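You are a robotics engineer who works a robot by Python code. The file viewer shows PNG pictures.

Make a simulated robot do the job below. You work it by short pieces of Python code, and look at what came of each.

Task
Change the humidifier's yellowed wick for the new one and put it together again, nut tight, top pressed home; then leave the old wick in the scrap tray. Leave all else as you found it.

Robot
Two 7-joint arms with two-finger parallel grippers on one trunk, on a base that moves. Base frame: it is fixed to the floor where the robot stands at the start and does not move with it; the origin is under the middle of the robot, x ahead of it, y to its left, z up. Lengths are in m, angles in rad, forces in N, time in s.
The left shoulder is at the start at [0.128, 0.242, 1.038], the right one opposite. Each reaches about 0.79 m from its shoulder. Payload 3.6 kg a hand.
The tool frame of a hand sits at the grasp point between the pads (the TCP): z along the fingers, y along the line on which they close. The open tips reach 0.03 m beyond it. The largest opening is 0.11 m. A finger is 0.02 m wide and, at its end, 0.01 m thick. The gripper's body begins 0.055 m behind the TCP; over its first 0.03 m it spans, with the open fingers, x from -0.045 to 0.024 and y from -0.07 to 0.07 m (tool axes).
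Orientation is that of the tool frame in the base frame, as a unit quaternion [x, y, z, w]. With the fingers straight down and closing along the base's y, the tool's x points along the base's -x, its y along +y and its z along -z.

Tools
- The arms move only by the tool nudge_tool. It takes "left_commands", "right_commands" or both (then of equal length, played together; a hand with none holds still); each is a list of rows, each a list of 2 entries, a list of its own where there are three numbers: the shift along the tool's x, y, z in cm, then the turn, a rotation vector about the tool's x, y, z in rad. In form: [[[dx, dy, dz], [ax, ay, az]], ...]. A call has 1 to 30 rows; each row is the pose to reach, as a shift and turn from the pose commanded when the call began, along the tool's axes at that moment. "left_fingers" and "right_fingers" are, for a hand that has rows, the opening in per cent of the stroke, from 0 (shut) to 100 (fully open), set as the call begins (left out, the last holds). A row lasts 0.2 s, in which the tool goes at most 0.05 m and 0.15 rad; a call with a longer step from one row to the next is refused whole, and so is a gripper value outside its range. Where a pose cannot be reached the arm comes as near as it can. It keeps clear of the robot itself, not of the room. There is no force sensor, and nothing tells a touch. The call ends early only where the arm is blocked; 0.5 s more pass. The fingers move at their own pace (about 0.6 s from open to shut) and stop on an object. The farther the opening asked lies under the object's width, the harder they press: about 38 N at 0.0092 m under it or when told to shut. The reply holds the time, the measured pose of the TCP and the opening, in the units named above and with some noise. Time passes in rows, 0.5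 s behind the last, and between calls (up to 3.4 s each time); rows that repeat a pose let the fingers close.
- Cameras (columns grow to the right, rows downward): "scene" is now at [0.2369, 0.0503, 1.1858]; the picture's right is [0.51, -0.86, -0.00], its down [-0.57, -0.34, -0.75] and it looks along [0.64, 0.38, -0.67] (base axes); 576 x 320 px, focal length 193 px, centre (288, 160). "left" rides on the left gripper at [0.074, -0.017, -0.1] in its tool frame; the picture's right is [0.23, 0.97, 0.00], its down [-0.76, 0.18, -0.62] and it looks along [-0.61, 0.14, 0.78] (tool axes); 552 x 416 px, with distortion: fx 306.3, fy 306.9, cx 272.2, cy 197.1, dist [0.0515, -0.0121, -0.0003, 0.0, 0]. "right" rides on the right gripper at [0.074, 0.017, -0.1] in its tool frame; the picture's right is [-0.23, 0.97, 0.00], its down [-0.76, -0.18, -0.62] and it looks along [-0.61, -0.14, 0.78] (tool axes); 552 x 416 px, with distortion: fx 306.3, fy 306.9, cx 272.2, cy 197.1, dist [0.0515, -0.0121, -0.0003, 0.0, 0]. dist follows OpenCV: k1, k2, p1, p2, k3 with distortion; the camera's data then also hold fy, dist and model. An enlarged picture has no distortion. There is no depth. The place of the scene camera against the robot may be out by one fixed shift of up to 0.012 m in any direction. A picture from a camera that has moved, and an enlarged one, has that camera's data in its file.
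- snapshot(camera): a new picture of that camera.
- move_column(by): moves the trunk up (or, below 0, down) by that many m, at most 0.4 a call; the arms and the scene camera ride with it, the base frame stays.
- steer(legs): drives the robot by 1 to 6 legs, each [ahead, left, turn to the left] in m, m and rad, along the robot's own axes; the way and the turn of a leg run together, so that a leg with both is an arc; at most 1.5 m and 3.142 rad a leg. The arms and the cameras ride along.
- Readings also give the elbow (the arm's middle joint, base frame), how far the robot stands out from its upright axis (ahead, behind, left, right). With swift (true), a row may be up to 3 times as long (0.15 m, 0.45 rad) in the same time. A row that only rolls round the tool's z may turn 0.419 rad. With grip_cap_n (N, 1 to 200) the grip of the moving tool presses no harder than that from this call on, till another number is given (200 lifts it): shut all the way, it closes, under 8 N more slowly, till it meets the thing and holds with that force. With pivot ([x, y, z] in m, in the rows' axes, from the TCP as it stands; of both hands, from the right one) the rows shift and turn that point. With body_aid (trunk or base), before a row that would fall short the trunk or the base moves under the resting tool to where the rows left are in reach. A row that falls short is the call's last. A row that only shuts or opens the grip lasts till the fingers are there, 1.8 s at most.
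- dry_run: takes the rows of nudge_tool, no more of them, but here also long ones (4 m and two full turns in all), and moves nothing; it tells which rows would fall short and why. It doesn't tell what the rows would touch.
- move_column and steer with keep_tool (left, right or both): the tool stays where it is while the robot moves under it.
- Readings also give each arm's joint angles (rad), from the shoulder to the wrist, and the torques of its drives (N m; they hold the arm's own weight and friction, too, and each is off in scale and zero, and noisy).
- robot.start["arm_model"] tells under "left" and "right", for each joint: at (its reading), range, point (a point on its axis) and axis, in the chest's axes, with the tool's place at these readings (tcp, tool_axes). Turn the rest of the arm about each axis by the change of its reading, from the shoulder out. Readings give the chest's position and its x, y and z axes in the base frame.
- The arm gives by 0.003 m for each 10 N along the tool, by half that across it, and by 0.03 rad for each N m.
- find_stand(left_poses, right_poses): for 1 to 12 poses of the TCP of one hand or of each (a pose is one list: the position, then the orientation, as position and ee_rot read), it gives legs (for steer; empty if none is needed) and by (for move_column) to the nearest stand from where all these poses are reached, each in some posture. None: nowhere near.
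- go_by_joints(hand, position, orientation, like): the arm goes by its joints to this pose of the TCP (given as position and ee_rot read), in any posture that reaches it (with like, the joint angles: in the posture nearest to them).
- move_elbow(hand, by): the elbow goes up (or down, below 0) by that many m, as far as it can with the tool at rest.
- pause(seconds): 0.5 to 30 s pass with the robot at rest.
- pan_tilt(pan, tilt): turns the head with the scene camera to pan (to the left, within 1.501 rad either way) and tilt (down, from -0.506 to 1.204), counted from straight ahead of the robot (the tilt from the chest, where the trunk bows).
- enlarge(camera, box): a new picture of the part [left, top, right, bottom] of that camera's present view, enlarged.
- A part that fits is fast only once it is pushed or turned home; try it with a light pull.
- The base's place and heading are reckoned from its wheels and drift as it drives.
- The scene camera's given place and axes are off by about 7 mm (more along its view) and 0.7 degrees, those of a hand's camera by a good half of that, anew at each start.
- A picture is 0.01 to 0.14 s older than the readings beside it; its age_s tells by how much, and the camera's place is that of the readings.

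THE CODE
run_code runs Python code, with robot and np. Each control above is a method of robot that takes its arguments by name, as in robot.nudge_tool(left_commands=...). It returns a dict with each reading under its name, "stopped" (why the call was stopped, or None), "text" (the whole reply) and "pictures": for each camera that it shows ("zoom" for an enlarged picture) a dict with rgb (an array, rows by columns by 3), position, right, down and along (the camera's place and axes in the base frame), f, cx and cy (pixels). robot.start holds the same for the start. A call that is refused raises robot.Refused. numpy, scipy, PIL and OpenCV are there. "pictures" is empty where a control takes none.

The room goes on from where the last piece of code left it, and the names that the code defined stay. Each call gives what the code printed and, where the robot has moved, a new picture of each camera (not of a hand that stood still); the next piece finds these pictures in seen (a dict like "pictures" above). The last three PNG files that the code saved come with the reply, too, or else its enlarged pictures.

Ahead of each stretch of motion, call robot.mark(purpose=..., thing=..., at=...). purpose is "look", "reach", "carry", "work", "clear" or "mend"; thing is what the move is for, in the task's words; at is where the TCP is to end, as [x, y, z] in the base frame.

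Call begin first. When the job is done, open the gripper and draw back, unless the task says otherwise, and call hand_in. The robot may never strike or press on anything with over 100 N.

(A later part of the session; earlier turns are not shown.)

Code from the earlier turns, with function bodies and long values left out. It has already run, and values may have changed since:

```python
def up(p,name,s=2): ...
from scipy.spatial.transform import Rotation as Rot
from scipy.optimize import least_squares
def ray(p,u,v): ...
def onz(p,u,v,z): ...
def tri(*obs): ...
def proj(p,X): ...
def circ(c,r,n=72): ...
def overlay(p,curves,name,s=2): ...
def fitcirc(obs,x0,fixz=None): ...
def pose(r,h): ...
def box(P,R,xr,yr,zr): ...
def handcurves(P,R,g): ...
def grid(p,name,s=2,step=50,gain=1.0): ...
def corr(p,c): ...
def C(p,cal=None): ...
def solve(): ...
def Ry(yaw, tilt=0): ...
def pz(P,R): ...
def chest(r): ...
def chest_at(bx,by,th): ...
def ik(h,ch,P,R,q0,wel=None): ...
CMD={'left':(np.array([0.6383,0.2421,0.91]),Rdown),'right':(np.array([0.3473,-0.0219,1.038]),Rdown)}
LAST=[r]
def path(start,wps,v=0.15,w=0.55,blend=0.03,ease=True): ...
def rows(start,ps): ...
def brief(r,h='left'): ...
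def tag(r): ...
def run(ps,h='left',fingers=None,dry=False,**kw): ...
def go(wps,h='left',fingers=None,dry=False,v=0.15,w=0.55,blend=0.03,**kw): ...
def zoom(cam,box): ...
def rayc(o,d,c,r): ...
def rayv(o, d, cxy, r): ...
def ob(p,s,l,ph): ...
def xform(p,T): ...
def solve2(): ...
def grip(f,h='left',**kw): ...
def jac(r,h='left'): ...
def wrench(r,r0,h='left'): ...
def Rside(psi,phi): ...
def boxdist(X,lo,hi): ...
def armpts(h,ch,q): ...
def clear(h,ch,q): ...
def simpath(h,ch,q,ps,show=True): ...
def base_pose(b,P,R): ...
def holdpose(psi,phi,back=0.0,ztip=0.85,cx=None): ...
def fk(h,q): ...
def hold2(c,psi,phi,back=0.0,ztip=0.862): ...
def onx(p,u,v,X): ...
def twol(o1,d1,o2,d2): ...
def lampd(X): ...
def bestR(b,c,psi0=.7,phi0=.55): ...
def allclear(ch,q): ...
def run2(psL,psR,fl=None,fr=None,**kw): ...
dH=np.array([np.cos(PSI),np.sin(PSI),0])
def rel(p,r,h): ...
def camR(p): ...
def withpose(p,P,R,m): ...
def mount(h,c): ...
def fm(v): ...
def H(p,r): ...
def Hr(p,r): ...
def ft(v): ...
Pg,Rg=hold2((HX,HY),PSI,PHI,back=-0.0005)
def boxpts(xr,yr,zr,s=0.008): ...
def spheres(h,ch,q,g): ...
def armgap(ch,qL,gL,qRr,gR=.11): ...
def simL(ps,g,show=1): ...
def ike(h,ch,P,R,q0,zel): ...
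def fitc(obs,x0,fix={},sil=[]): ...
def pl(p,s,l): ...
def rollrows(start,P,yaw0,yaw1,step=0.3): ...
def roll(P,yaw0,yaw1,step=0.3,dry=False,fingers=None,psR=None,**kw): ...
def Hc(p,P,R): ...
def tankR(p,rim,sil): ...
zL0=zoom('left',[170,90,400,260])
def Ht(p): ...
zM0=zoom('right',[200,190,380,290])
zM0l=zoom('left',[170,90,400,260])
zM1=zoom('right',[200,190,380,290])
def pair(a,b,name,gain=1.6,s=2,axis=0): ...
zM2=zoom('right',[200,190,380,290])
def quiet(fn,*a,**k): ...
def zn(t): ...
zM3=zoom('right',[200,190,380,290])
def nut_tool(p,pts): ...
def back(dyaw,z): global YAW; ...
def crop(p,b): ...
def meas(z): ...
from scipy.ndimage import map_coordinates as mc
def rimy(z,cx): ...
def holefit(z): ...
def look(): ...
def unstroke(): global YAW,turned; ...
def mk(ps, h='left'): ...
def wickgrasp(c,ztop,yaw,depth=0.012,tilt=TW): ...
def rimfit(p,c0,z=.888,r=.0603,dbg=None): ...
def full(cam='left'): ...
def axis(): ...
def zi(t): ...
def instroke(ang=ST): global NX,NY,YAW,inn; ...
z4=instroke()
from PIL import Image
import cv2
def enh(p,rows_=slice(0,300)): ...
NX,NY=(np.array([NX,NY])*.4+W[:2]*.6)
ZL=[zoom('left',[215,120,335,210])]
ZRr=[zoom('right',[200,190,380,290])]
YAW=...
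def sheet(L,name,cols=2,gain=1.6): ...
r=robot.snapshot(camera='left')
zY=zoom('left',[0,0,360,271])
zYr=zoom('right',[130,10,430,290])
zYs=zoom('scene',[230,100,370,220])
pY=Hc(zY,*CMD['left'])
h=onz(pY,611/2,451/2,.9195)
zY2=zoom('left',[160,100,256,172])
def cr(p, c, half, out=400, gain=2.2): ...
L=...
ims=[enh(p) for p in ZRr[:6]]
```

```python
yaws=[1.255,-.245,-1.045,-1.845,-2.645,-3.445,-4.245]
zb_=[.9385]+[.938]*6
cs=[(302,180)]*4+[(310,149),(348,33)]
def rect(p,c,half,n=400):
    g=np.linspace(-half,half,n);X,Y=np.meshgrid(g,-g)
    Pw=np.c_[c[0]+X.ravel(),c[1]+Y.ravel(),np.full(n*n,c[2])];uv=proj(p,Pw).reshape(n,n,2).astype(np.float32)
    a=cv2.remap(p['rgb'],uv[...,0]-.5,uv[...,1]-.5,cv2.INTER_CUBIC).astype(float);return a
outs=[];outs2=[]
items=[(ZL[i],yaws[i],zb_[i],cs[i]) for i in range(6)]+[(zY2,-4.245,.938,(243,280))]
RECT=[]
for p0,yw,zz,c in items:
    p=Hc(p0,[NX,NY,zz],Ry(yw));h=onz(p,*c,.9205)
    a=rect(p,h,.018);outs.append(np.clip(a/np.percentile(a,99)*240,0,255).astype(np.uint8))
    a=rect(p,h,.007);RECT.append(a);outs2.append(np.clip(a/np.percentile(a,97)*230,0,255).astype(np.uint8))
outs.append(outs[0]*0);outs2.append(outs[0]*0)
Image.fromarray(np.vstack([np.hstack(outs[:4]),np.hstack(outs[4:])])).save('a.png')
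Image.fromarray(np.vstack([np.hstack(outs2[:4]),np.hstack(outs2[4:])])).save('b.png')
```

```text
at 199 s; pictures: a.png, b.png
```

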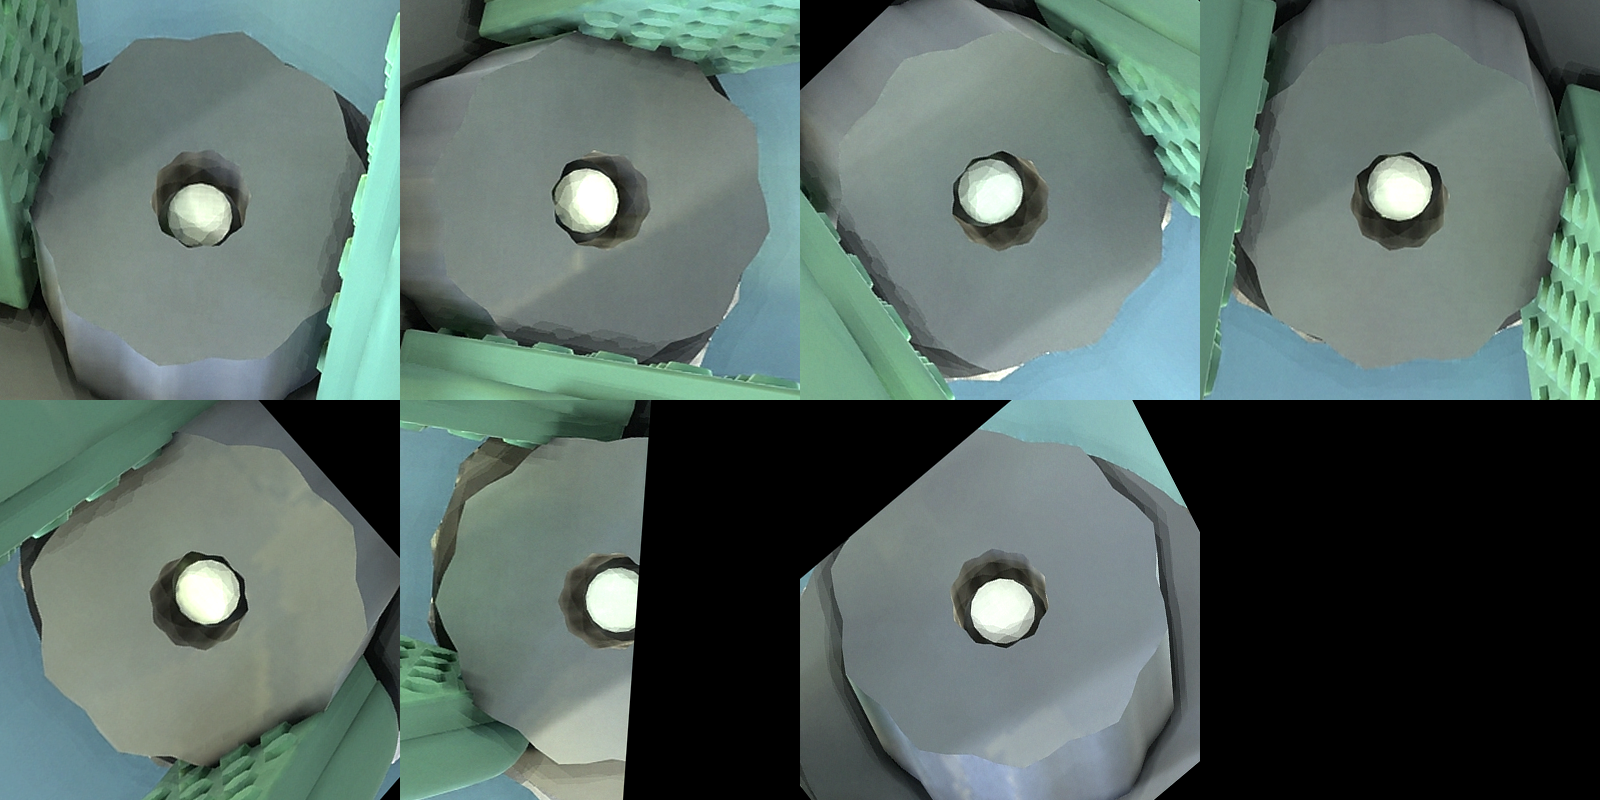

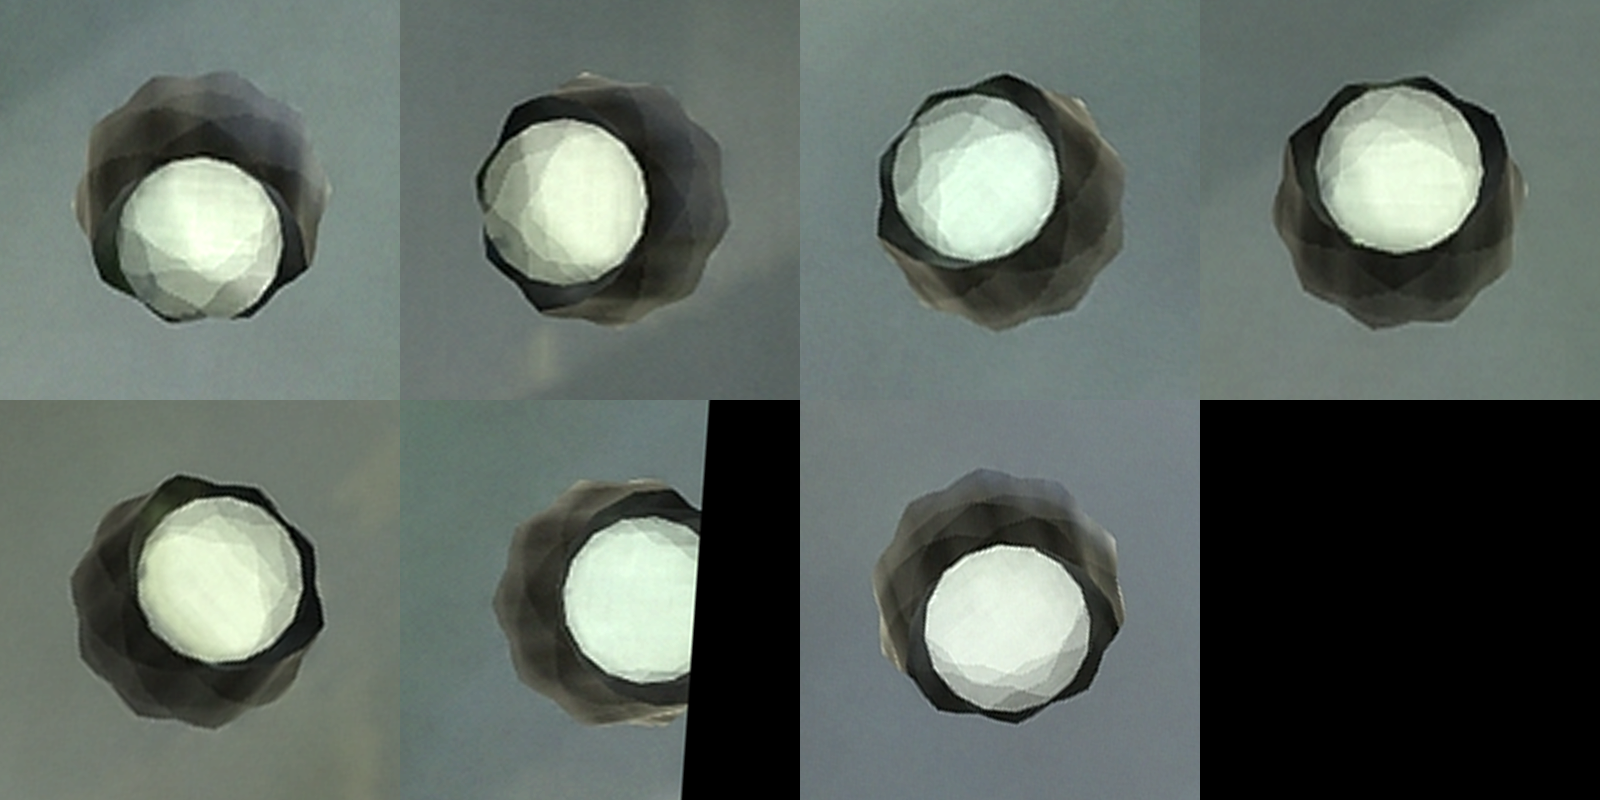

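```python
def polyfit_(a,c,r0,r1,sign,mask=None,N=360,useabs=False):
    g=np.log(cv2.GaussianBlur(a,(0,0),1.5)+4);t=np.linspace(0,2*np.pi,N,endpoint=False);c=np.array(c,float)
    for it in range(3):
        rr=np.arange(r0,r1,.25);E=[]
        for th in t:
            pr=np.stack([mc(g[...,k],[c[1]-rr*np.sin(th),c[0]+rr*np.cos(th)],order=1,mode='nearest') for k in range(3)],1)
            if useabs:
                d=np.linalg.norm(pr[8:]-pr[:-8],axis=1);ok=np.where(d>max(.04,min(.07,d.max()*.8)))[0]
                if len(ok)==0: E.append(np.nan);continue
                k=ok[-1]
                while k>0 and d[k-1]>=d[k]:k-=1
            else:
                pr=np.exp(pr).mean(1);d=sign*(pr[8:]-pr[:-8]);k=d.argmax()
            E.append(rr[k+4])
        E=np.array(E);w=np.isfinite(E)
        if mask is not None:w&=mask(t)
        Mx=np.c_[np.ones(N),np.cos(t),np.sin(t),np.cos(2*t),np.sin(2*t)]
        s=least_squares(lambda v:(Mx@v-E)[w],[np.nanmedian(E),0,0,0,0],loss='soft_l1',f_scale=1).x;c+=[s[1],-s[2]]
    res=np.where(w,np.clip(E-Mx@s,-8,8),0)
    return c,s[0],t,res,w
cb=[(200,240),(165,200),(175,178),(200,170),(220,180),(247,200),(207,228)]
for i,a in enumerate(RECT):
    m=(lambda t:np.cos(t)<.4) if i==5 else None
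    c,r0,t,res,w=polyfit_(a,cb[i],72,95,-1,m)
    res=np.clip(res,-2,2)
    F={k:(res*np.exp(1j*k*t)).sum()/w.sum()*2 for k in range(10,26)}
    kb=max(F,key=lambda k:abs(F[k]))
    c2,r2,t,res2,w2=polyfit_(a,(200,200),108,140,1,m,useabs=True);F2=(res2*np.exp(10j*t)).sum()/w2.sum()*2
    print(i,'bolt',c.round(1),round(r0,1),'k',kb,'amp16 %.2f ang %.1f'%(abs(F[16]),np.degrees(np.angle(F[16]))/16%22.5),'| hole',c2.round(1),round(r2,1),'amp %.1f ang %.1f'%(abs(F2),np.degrees(np.angle(F2))/10%36),'ratio %.4f'%(r0/r2))
    p0,yw,zz,cc=items[i];p=Hc(p0,[NX,NY,zz],Ry(yw));h=onz(p,*cc,.9205);o=p['position'];v=h-o
    off=(c-c2)*[1,-1]*0.014/400;u=v[:2]/np.linalg.norm(v[:2]);print('    depth mm %.3f'%(off@u*abs(v[2])/np.linalg.norm(v[:2])*1000*(0.0044/(r2*.014/400))))
p=Hc(zM0l,[NX,NY,.9385],Ry(-4.4));h=onz(p,263.8,171,.9205);a=rect(p,h,.007)
c,r0,t,res,w=polyfit_(a,(190,228),72,95,-1);c2,r2,t,res2,w2=polyfit_(a,(200,200),108,140,1,useabs=True);v=h-p['position'];u=v[:2]/np.linalg.norm(v[:2])
off=(c-c2)*[1,-1]*0.014/400;print('orig',c,r0,c2,r2,'depth mm %.3f'%(off@u*abs(v[2])/np.linalg.norm(v[:2])*1000*(0.0044/(r2*.014/400))))
F2=(res2*np.exp(10j*t)).sum()/w2.sum()*2;F=(np.clip(res,-2,2)*np.exp(16j*t)).sum()/w.sum()*2;print(abs(F),np.degrees(np.angle(F))/16%22.5,abs(F2),np.degrees(np.angle(F2))/10%36)
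```

```text
0 bolt [199.4 239.6] 82.0 k 16 amp16 0.35 ang 21.7 | hole [200.  198.2] 123.8 amp 4.2 ang 3.5 ratio 0.6624
    depth mm -2.389
1 bolt [163.9 201.6] 82.4 k 16 amp16 0.49 ang 21.7 | hole [200.9 200.4] 124.6 amp 3.5 ang 25.9 ratio 0.6614
    depth mm -2.125
2 bolt [175.3 177.3] 82.5 k 16 amp16 0.54 ang 22.3 | hole [200.5 201.1] 124.1 amp 3.3 ang 15.5 ratio 0.6645
    depth mm -1.996
3 bolt [198.9 169.1] 82.7 k 16 amp16 0.53 ang 20.5 | hole [198.7 201.3] 124.0 amp 3.9 ang 6.1 ratio 0.6674
    depth mm -1.859
4 bolt [219.3 179.3] 82.5 k 16 amp16 0.65 ang 15.7 | hole [197.9 200.1] 124.2 amp 3.5 ang 26.5 ratio 0.6647
    depth mm -1.798
5 bolt [247.  199.7] 83.0 k 16 amp16 0.60 ang 16.6 | hole [229.6 204.3] 127.3 amp 2.6 ang 2.4 ratio 0.6521
    depth mm -1.248
6 bolt [206.8 228. ] 82.6 k 16 amp16 0.64 ang 5.8 | hole [197.6 195.6] 123.5 amp 3.9 ang 26.1 ratio 0.6690
    depth mm -1.905
orig [201.8048 232.4319] 81.0753881472959 [203.182  203.1771] 123.37708738402169 depth mm -1.366
0.3366515296288299 9.786768252264535 3.375944744778057 35.27674074217519
at 199 s; pictures: none, as the robot has not moved
```

```python
def depthfit(p0,R,cc,P=None,show=None):
    p=Hc(p0,[NX,NY,.9385] if P is None else P,R);h=onz(p,*cc,.9205);a=rect(p,h,.007);v=h-p['position'];u=v[:2]/np.linalg.norm(v[:2])
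    c,r0,t,res,w=polyfit_(a,(200-30*u[0],200+30*u[1]),70,97,-1);c2,r2,t,res2,w2=polyfit_(a,(200,200),108,140,1,useabs=True)
    off=(c-c2)*[1,-1]*0.014/400
    F2=(res2*np.exp(10j*t)).sum()/w2.sum()*2;F=(np.clip(res,-2,2)*np.exp(16j*t)).sum()/w.sum()*2
    ab=np.degrees(np.angle(F))/16%22.5;ah=np.degrees(np.angle(F2))/10%36
    print(c.round(1),round(r0,1),c2.round(1),round(r2,1),'depth mm %.3f'%(-off@u*abs(v[2])/np.linalg.norm(v[:2])*1000*(0.0044/(r2*.014/400))),'side %.2f'%(off@[-u[1],u[0]]*1000),'bolt %.1f (%.2f) hole %.1f (%.1f)'%(ab,abs(F),ah,abs(F2)))
    im=np.clip(a/np.percentile(a,97)*230,0,255).astype(np.uint8).copy()
    cv2.circle(im,(int(c[0]*16),int(c[1]*16)),int(r0*16),(255,0,0),1,cv2.LINE_AA,4);cv2.circle(im,(int(c2[0]*16),int(c2[1]*16)),int(r2*16),(255,0,0),1,cv2.LINE_AA,4)
    return im
ims=[depthfit(zM0l,Ry(-4.4),(263.8,171)),depthfit(zL0,Ry(-4.4),holefit(zL0)) if abs(zL0['f']-740.8)<1 else np.zeros((400,400,3),np.uint8),depthfit(ZL[3],Ry(-1.845),(302,180)),depthfit(ZL[4],Ry(-2.645),(310,149))]
for nm in ['zM1l','zM2l']:
    q=globals()[nm];print(nm,q['f']);ims.append(depthfit(q,Ry(-4.4),holefit(q)))
Image.fromarray(np.vstack([np.hstack(ims[:3]),np.hstack(ims[3:6])])).save('a.png')
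```

```text
[218.5 226.7] 82.3 [203.2 203.2] 123.4 depth mm 1.617 side 0.00 bolt 20.8 (0.47) hole 35.3 (3.4)
[215.9 224.3] 82.6 [200. 201.] 123.8 depth mm 1.612 side -0.02 bolt 0.2 (0.55) hole 0.2 (2.8)
[198.9 168.9] 83.1 [198.8 201.2] 124.5 depth mm 1.851 side 0.00 bolt 20.5 (0.57) hole 6.1 (4.1)
[219.3 179.2] 82.9 [197.9 200.3] 124.7 depth mm 1.806 side 0.00 bolt 15.7 (0.61) hole 26.5 (3.4)
zM1l 740.8
[217.1 227.5] 81.9 [195.9 195.7] 123.6 depth mm 2.186 side -0.01 bolt 6.1 (0.32) hole 31.0 (3.3)
zM2l 740.8
[223.6 234.3] 78.6 [199.8 196.5] 121.2 depth mm 2.602 side 0.03 bolt 10.0 (0.33) hole 31.7 (3.5)
at 199 s; pictures: a.png
```

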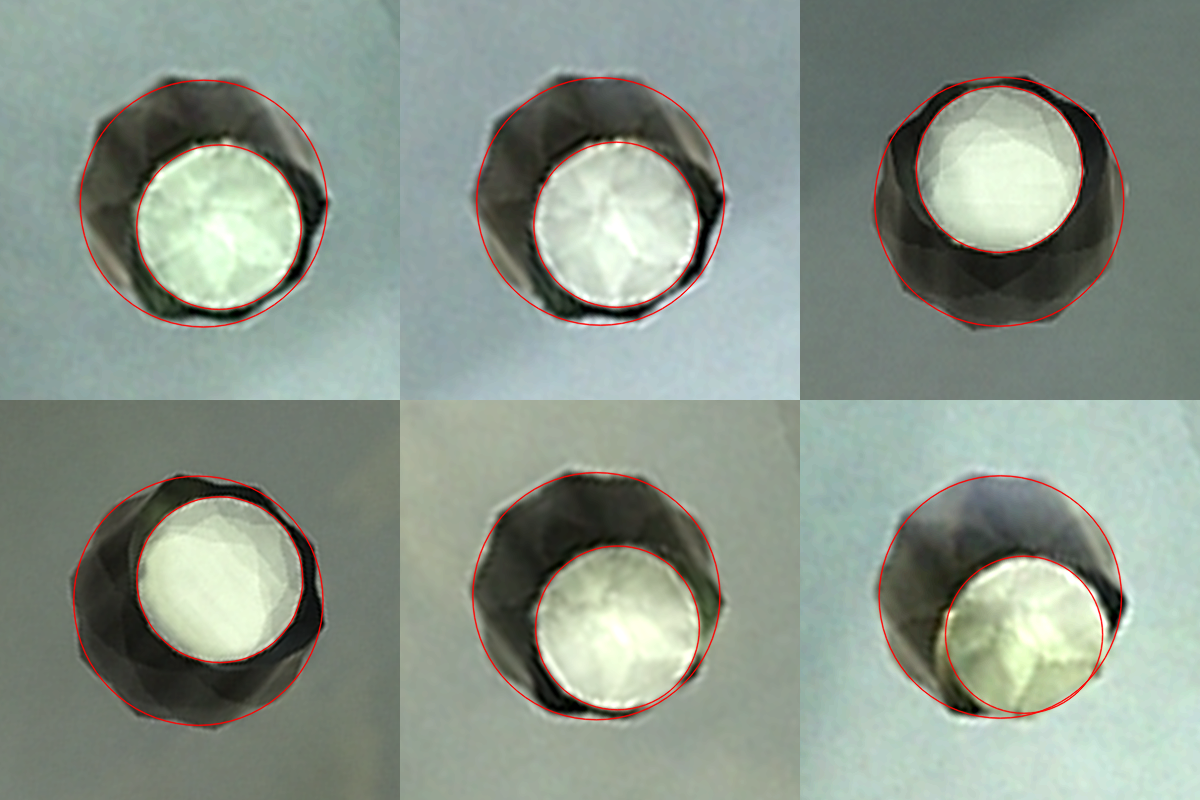

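```python
def yrows(L):
    P0,R0=CMD['left'];return [[[float(a) for a in R0.inv().apply(np.array(p)-P0)*100],[0,0,float(-(y-YAW))]] for p,y in L]
def yrun(L,fingers=None,psR=None,fr=None,dry=False,**kw):
    global YAW
    rw=yrows(L)
    if dry: print(robot.dry_run(left_commands=rw)['text']);return
    a=dict(left_commands=rw,**kw)
    if fingers is not None:a['left_fingers']=fingers
    if psR:
        psR=psR+[psR[-1]]*(len(rw)-len(psR));a['right_commands']=rows(CMD['right'],psR)
        if fr is not None:a['right_fingers']=fr
    r=robot.nudge_tool(**a);YAW=L[-1][1];CMD['left']=(np.array(L[-1][0],float),Ry(YAW));LAST[0]=r;tag(r);brief(r)
    if psR:CMD['right']=psR[-1];brief(r,'right')
    return r
sm=lambda u:(lambda t:t*t*(3-2*t))(np.clip(u,0,1))
P0=CMD['left'][0].copy();T1=np.array([.7614,.1996,.958]);n=14
L=[]
for k in range(1,n+1):
    p=P0.copy();p[2]+=(T1[2]-P0[2])*sm(k/3);p[:2]+=(T1-P0)[:2]*sm((k-7)/7)
    L.append((p,YAW+(-1.3-YAW)*sm((k-1)/13)))
print(YAW,max(np.abs(np.diff([l[1] for l in L]))))
yrun(L+[(np.r_[T1[:2],.9385],-1.3)],dry=True)
```

```text
-4.245 0.33913746017296376
every row is in reach
at 199 s; pictures: scene, right
```

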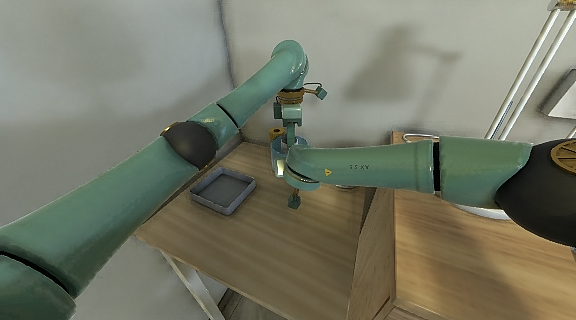

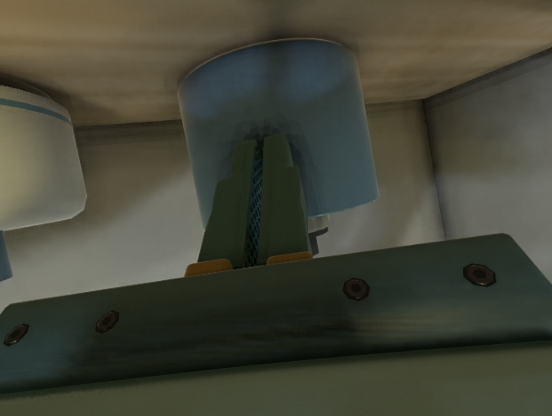

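```python
robot.mark(purpose="mend",thing="humidifier",at=[float(T1[0]),float(T1[1]),0.9385])
Pg1=Pg-.006*dH
r=yrun(L,psR=path(CMD['right'],[(Pg1,Rg)],v=.02),fr=100,swift=True)
z=zoom('left',[140,0,420,212]);f=rimfit(Hc(z,*CMD['left']),CMD['left'][0]);print(f,f[0][:2]+CMD['left'][1].apply([.0011,0,0])[:2])
grid(z,'a.png',2,1.4)
```

```text
t 201.9 stopped None P [0.7599 0.2017 0.9597] err mm [-1.5  2.1  1.7] rot err [0.    0.    0.006] gap 0.0
  q [2.056, 0.14, -1.506, 0.386, 2.334, -2.204, -0.293] tau [17.67, 0.97, 3.66, 1.28, -0.11, -0.11, 0.06] elbow [0.4764, 0.2332, 1.0961] chest [0.1572, -0.0295, 1.0438]
t 201.9 stopped None P [0.6744 0.1523 0.8728] err mm [0.3 0.1 0.6] rot err [-0.002 -0.001  0.001] gap 0.1097
  q [2.089, -0.157, -1.995, 1.375, -2.58, 0.976, -1.854] tau [14.54, 2.87, 7.5, -1.56, -0.63, -0.2, -0.03] elbow [0.4799, -0.1885, 1.0877] chest [0.1572, -0.0295, 1.0438]
(array([0.7622, 0.1987, 0.0598]), 81, 0.1) [0.7619 0.1998]
at 202 s; pictures: scene, right, left, a.png
```

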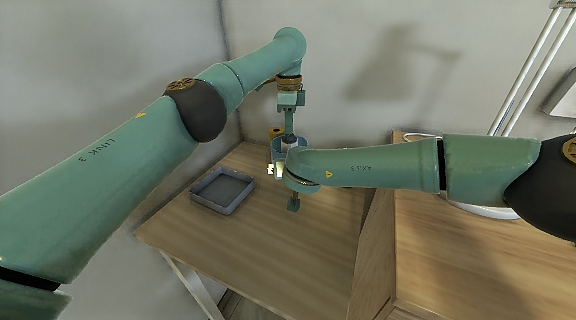

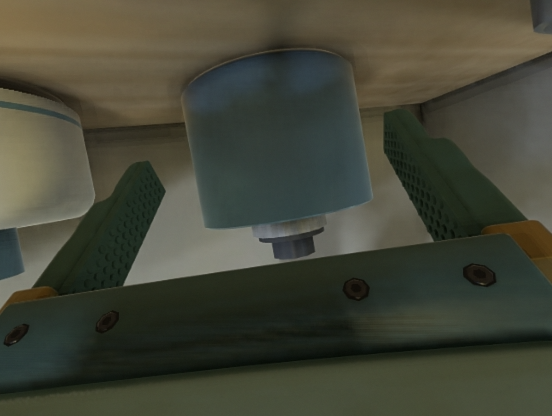

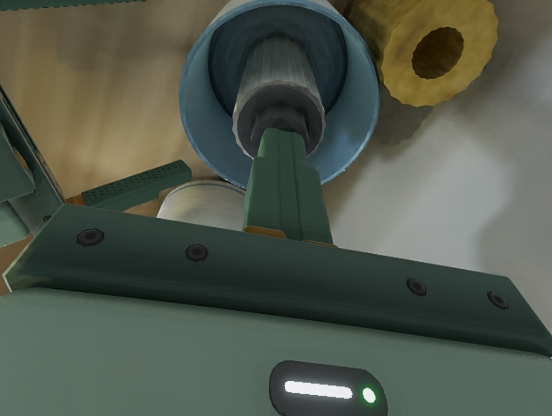

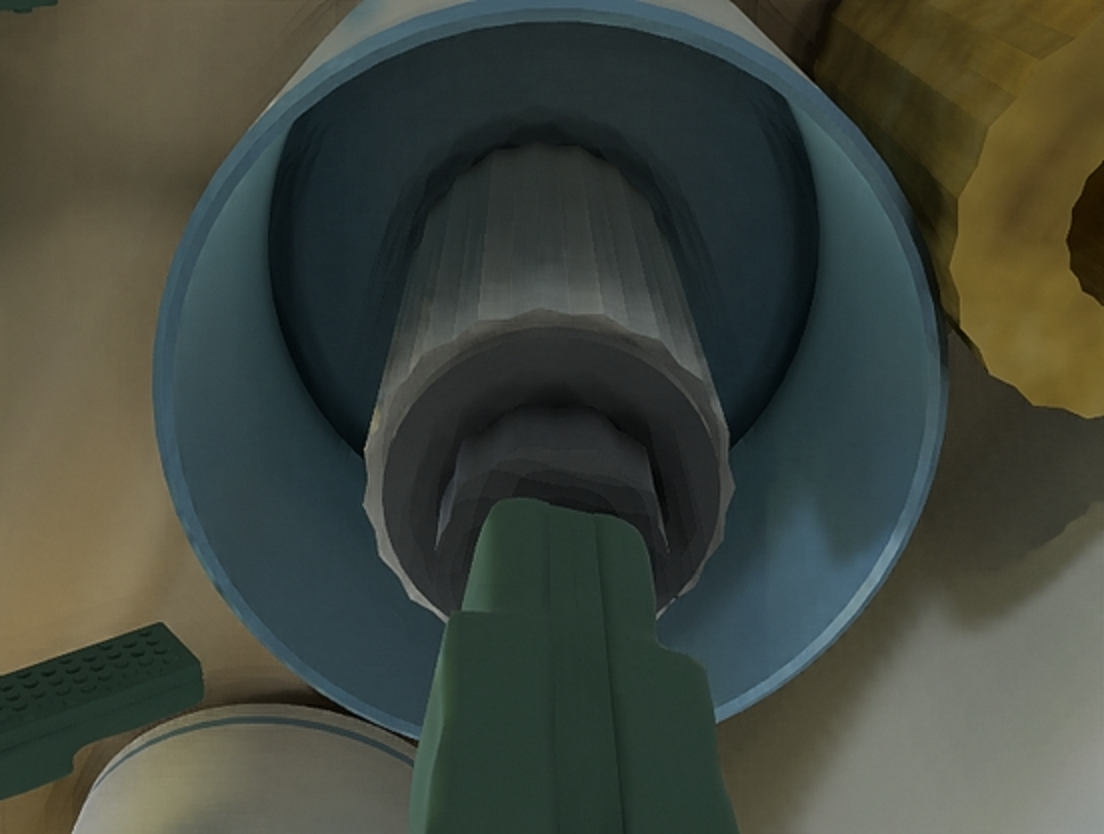

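```python
T2=np.array([.7618,.1998,.939])
L=[(T1+(T2-T1)*u,-1.3) for u in [.02,.15,.5,.85,1]]
yrun(L,fingers=40)
z,W=look();assert np.linalg.norm(W[:2]-T2[:2])<.002
T2[:2]=W[:2]*.6+T2[:2]*.4
r=yrun([(T2,-1.3)]*2,fingers=0);assert .026<r['left_finger_gap']<.032
z,W=look();ims=[depthfit(z,Ry(YAW),holefit(z))]
T3=np.array([.7265,.181,.939]);n=10
robot.mark(purpose="mend",thing="humidifier",at=[float(a) for a in T3])
L=[]
for k in range(1,n+1):
    u=sm((k-1)/7.5);p=T2+(T3-T2)*u;p[2]+=.006*min(sm(k/2),sm((n-k)/2.5));L.append((p,-1.3+.66*u))
r=yrun(L)
NX,NY=T3[:2]
z,W=look();ims.append(depthfit(z,Ry(YAW),holefit(z)))
zz=zoom('left',[215,120,335,210]);ims.append(depthfit(zz,Ry(YAW),(302,180)))
Image.fromarray(np.hstack(ims)).save('a.png')
zr5=zoom('right',[200,190,380,290]);grid(zr5,'b.png',2,1.4)
```

```text
t 203.4 stopped None P [0.7607 0.2006 0.94  ] err mm [-1.1  0.8  1. ] rot err [0.001 0.002 0.003] gap 0.044
  q [2.023, 0.173, -1.506, 0.459, 2.302, -2.157, -0.284] tau [17.09, 0.61, 4.05, 1.48, -0.13, -0.11, 0.16] elbow [0.4783, 0.246, 1.0835] chest [0.1572, -0.0293, 1.0438]
turns 4.50 yaw -1.30 hole 264.2 172.0 rim-hole 122.6 W [0.7617 0.1997 0.939 ]
t 204.2 stopped None P [0.7608 0.2006 0.9401] err mm [-1.   0.9  1.1] rot err [0.001 0.002 0.003] gap 0.0288
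  q [2.023, 0.171, -1.506, 0.456, 2.304, -2.159, -0.284] tau [17.43, 0.29, 4.22, 1.51, 0.08, -0.26, 0.11] elbow [0.4783, 0.246, 1.0835] chest [0.1573, -0.0292, 1.0438]
turns 4.50 yaw -1.30 hole 263.7 172.1 rim-hole 122.5 W [0.7616 0.1995 0.939 ]
[186.2 173.4] 82.6 [202.2 201.3] 122.5 depth mm 1.857 side 0.02 bolt 7.5 (0.86) hole 27.4 (3.2)
t 206.5 stopped None P [0.7268 0.1823 0.9399] err mm [0.3 1.3 0.9] rot err [ 0.003 -0.005 -0.001] gap 0.0288
  q [2.089, 0.361, -1.667, 0.927, 2.424, -2.051, 0.585] tau [17.6, 0.08, 9.0, 0.29, -0.16, 0.07, 0.13] elbow [0.4614, 0.3051, 1.0964] chest [0.1575, -0.0292, 1.0436]
turns 4.50 yaw -0.64 hole 264.2 172.3 rim-hole 122.2 W [0.7266 0.1808 0.939 ]
[171.3 189.8] 82.6 [202.1 201.6] 122.9 depth mm 1.900 side -0.01 bolt 21.5 (0.55) hole 29.7 (2.5)
[186.1 207. ] 82.4 [216.  218.7] 123.3 depth mm 1.862 side 0.00 bolt 0.1 (0.53) hole 29.0 (4.1)
at 206 s; pictures: scene, left, a.png, b.png
```

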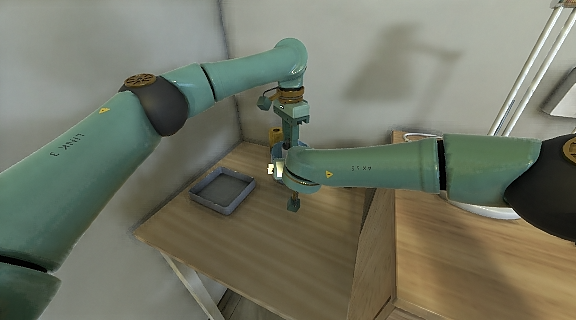

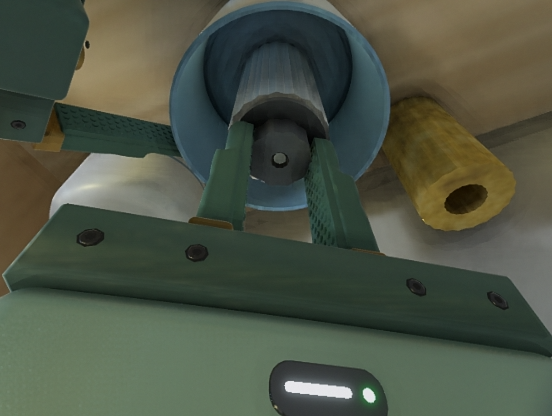

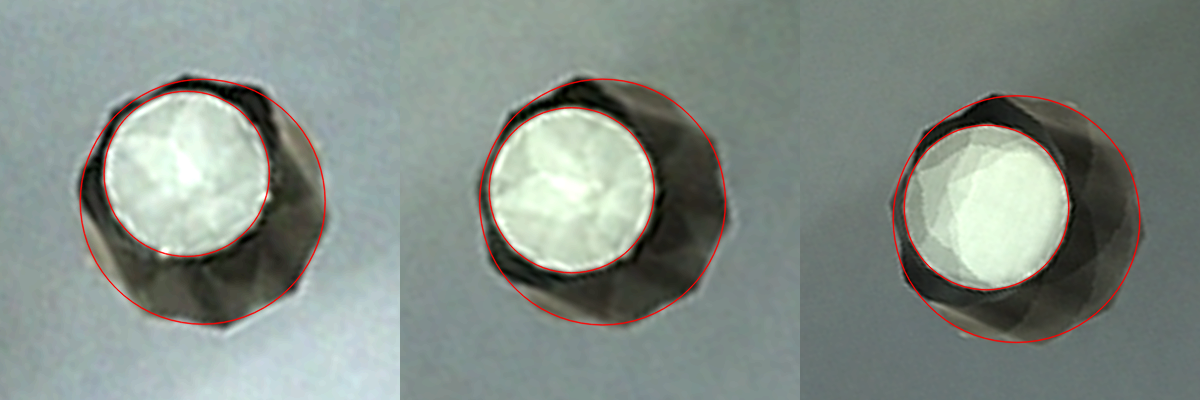

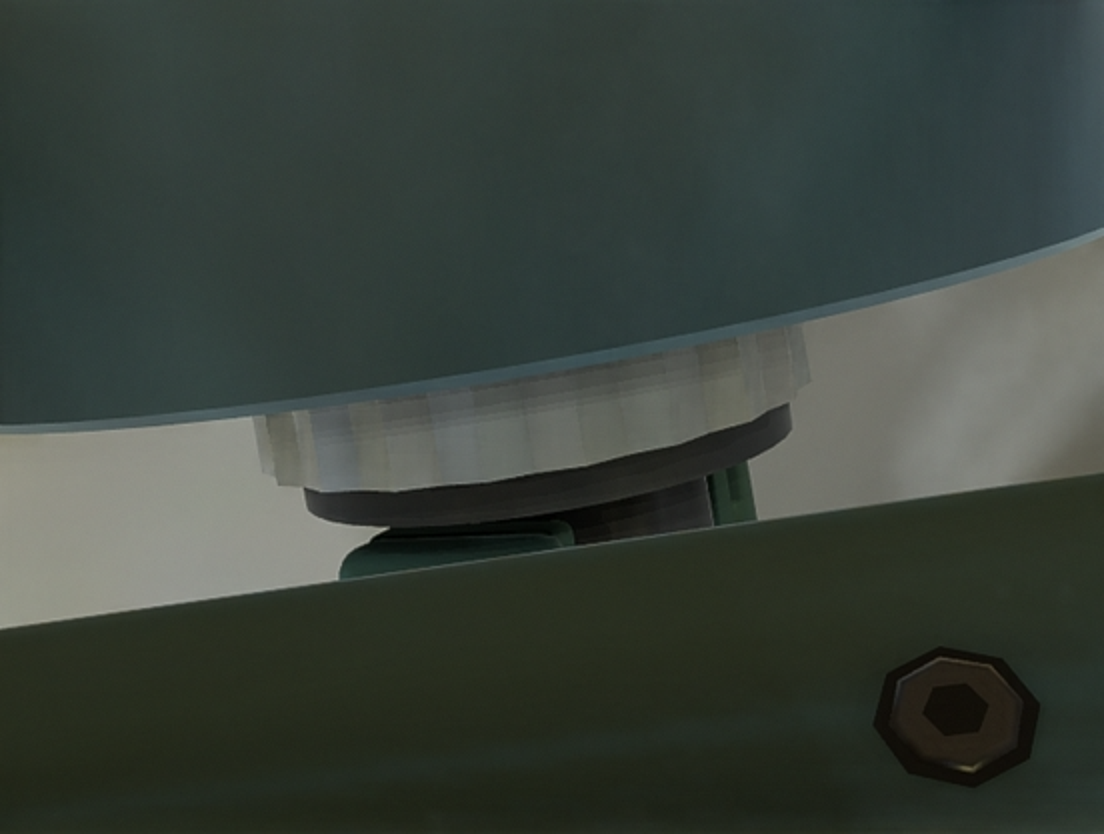

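```python
def nutstate():
    zz=zoom('left',[215,120,335,210]);z=zoom('left',[170,90,400,260]);cx,cy=holefit(z)
    p=Hc(zz,*CMD['left']);zt=CMD['left'][0][2]-.0185
    h=onz(Hc(z,*CMD['left']),cx,cy,zt);a=rect(p,h,.007);v=h-p['position'];u=v[:2]/np.linalg.norm(v[:2])
    c,r0,t,res,w=polyfit_(a,(200-30*u[0],200+30*u[1]),70,97,-1);c2,r2,t,res2,w2=polyfit_(a,(200,200),108,140,1,useabs=True)
    off=(c-c2)*[1,-1]*0.014/400
    F2=(res2*np.exp(10j*t)).sum()/w2.sum()*2;F=(np.clip(res,-2,2)*np.exp(16j*t)).sum()/w.sum()*2
    d=dict(depth=round(-off@u*abs(v[2])/np.linalg.norm(v[:2])*1000*(0.0044/(r2*.014/400)),3),bolt=round(np.degrees(np.angle(F))/16%22.5,1),hole=round(np.degrees(np.angle(F2))/10%36,1),px=(round(cx,1),round(cy,1)))
    print('   ',d);return d,zz
wrap=lambda a,m:(a+m/2)%m-m/2
robot.mark(purpose="work",thing="nut",at=[float(NX),float(NY),0.9385])
s0,zz=nutstate();ZL2=[zz]
PZ=np.array([NX,NY,.931])
first=True
for a in [.75,.45,.45,.45]:
    L=[(np.array([NX,NY,.9345]),YAW),(PZ,YAW)] if first else []
    n=int(np.ceil(a/.16));L+=[(PZ,YAW-a*k/n) for k in range(1,n+1)];first=False
    r=yrun(L,swift=True)
    s,zz=nutstate();ZL2.append(zz)
    slip=wrap(s['hole']-s0['hole']+np.degrees(a),36);tk=wrap(s['bolt']-s0['bolt'],22.5)
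    print('   slip',round(slip,1),'tank',round(tk,1));s0=s
    if abs(slip)>5 or abs(tk)>3 or abs(s['px'][1]-171)>7 or r['stopped']: break
sheet(ZL2,'a.png',3,2.2)
```

```text
{'depth': np.float64(1.843), 'bolt': np.float64(22.4), 'hole': np.float64(29.3), 'px': (np.float64(264.1), np.float64(172.2))}
t 208.3 stopped None P [0.7258 0.182  0.9381] err mm [-0.7  1.   7.1] rot err [-0.002 -0.006  0.011] gap 0.0271
  q [2.007, 0.361, -1.511, 0.922, 2.344, -2.136, -0.101] tau [11.98, 0.78, 4.6, 1.33, -0.27, -0.54, -0.2] elbow [0.4647, 0.3022, 1.0816] chest [0.1567, -0.0295, 1.0454]
    {'depth': np.float64(1.867), 'bolt': np.float64(22.2), 'hole': np.float64(5.7), 'px': (np.float64(261.6), np.float64(185.7))}
   slip -16.6 tank -0.2
at 208 s; pictures: scene, left, a.png
```

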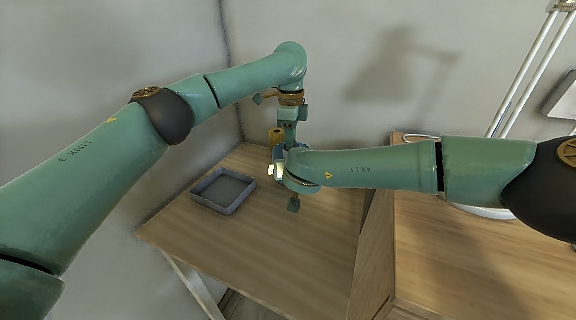

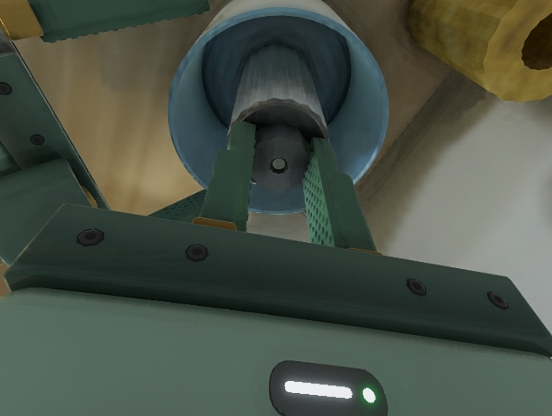

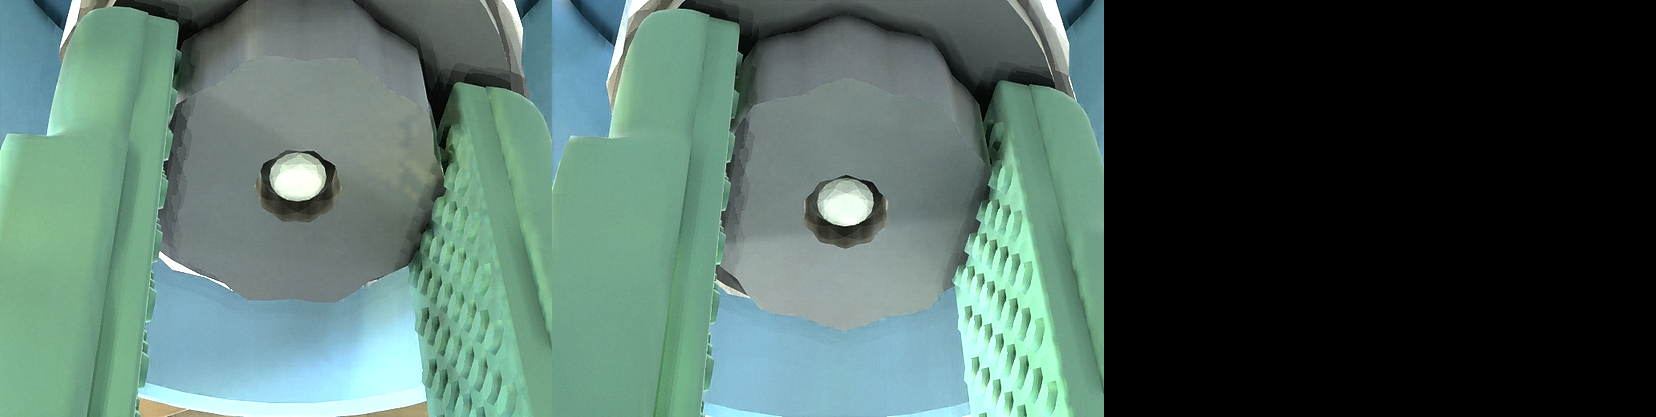

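```python
def piv(a,n,z=None,dz=.0167):
    zz=zoom('left',[170,90,400,260]);cx,cy=holefit(zz);hc=onz(Ht(zz),cx,cy,dz)
    P0,R0=CMD['left'];o=R0.apply([hc[0]-.0002,hc[1],0]);print('   off mm',np.round(o*1000,1));A=P0+o
    L=[]
    for k in range(1,n+1):
        p=A-Rot.from_rotvec([0,0,-a*k/n]).apply(o)
        if z is not None:p[2]=z
        L.append((p,YAW-a*k/n))
    return L
for a in [.28,.28]:
    r=yrun(piv(a,2))
    s,zz=nutstate();ZL2.append(zz)
    slip=wrap(s['hole']-s0['hole']+np.degrees(a),36);tk=wrap(s['bolt']-s0['bolt'],22.5)
    print('   slip',round(slip,1),'tank',round(tk,1));s0=s
    if abs(slip)>5 or abs(tk)>3 or r['stopped']: break
sheet(ZL2,'a.png',2,2.2)
```

```text
off mm [ 0.3 -2.2  0. ]
t 209.1 stopped None P [0.7261 0.1812 0.9372] err mm [-1.   0.2  6.2] rot err [-0.004 -0.004  0.019] gap 0.0271
  q [1.981, 0.356, -1.45, 0.915, 2.318, -2.178, -0.351] tau [12.43, 0.93, 5.04, 1.15, -0.4, -0.43, -0.25] elbow [0.4653, 0.3004, 1.0744] chest [0.1569, -0.0295, 1.0453]
    {'depth': np.float64(1.853), 'bolt': np.float64(6.7), 'hole': np.float64(27.1), 'px': (np.float64(261.6), np.float64(185.9))}
   slip 1.4 tank 7.0
at 209 s; pictures: scene, left, a.png
```

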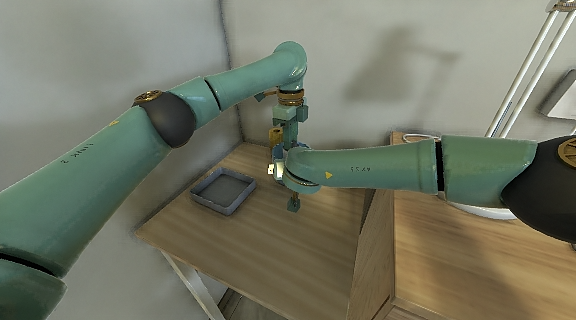

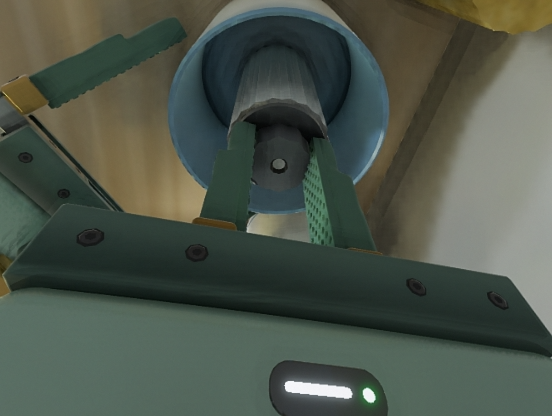

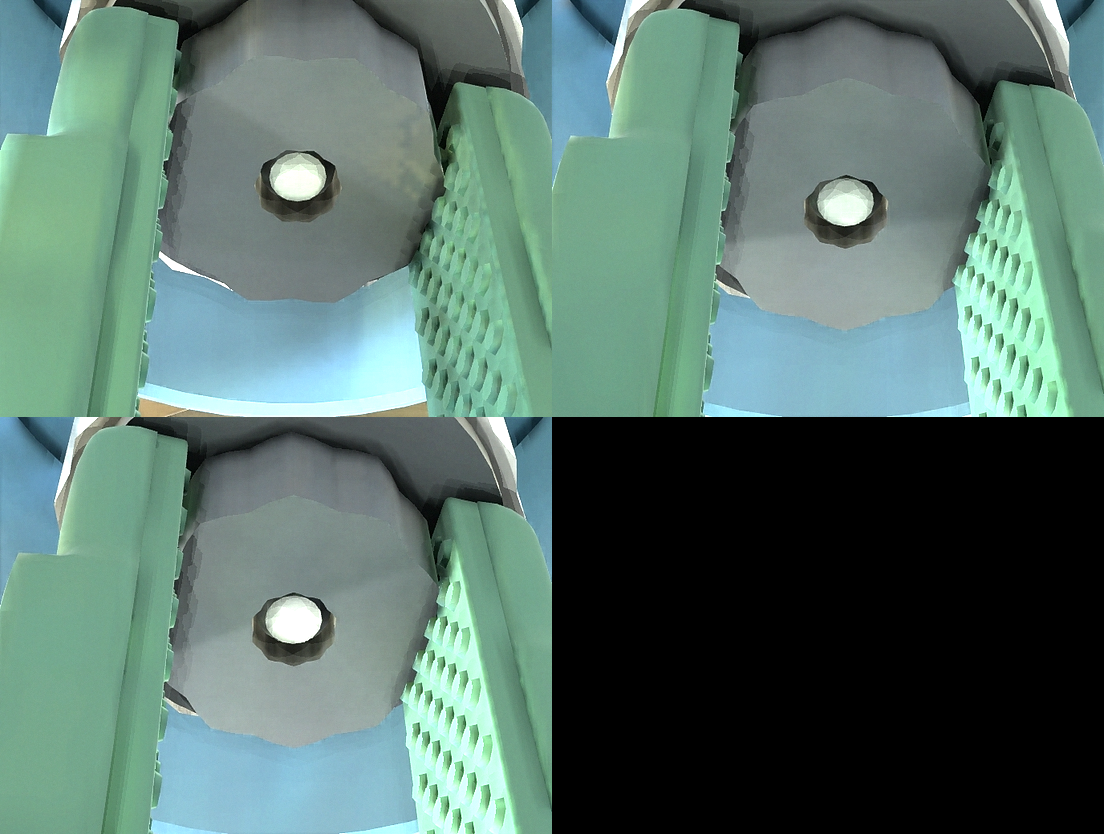

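```python
def yawof(p):
    a=np.array(p['along']);a0=np.array(zL0['along']);return np.arctan2(a[1],a[0])
ref=Hc(zM0l,[0,0,0],Ry(0));y0=np.arctan2(ref['along'][1],ref['along'][0])
ims=[]
for nm in ['zL0','zM0l','zM1l','zM2l','zM3l']:
    q=globals()[nm];yw=wrap(yawof(q)-y0+1.6,2*np.pi)-1.6;print(nm,'yaw %.3f'%yw,q.get('t'),[k for k in q.keys()] if nm=='zL0' else '')
    ims.append(depthfit(q,Ry(yw),holefit(q)))
Image.fromarray(np.hstack(ims)).save('a.png')
zr6=zoom('right',[200,190,380,290])
ims=[cv2.resize(np.clip(p['rgb'][150:300,100:420].astype(float)*1.6,0,255).astype(np.uint8),None,fx=2,fy=2,interpolation=cv2.INTER_CUBIC) for p in [zM0,zM1,zM2,zM3,zr5,zr6]]
Image.fromarray(np.vstack([np.hstack(ims[i:i+2]) for i in range(0,6,2)])).save('b.png')
```

```text
zL0 yaw -4.389 None ['position', 'right', 'down', 'along', 'f', 'cx', 'cy', 'age_s', 'rgb', 'cam']
[216.2 224.1] 82.6 [200.1 201. ] 123.8 depth mm 1.611 side -0.02 bolt 0.7 (0.56) hole 0.5 (2.9)
zM0l yaw -4.392 None 
[216.1 224.2] 82.3 [200.6 200.9] 123.4 depth mm 1.611 side 0.00 bolt 21.3 (0.43) hole 35.6 (3.3)
zM1l yaw -2.509 None 
[220.5 174. ] 81.9 [196.7 204.5] 123.8 depth mm 2.209 side -0.01 bolt 3.0 (0.28) hole 31.4 (3.1)
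zM2l yaw 1.255 None 
[198.4 241.8] 78.7 [201.6 197.2] 121.3 depth mm 2.601 side 0.03 bolt 19.0 (0.34) hole 31.8 (3.4)
zM3l yaw 1.255 None 
[195.9 240.2] 78.6 [201.7 195.9] 121.8 depth mm 2.613 side 0.13 bolt 19.3 (0.13) hole 24.2 (2.8)
at 209 s; pictures: a.png, b.png
```

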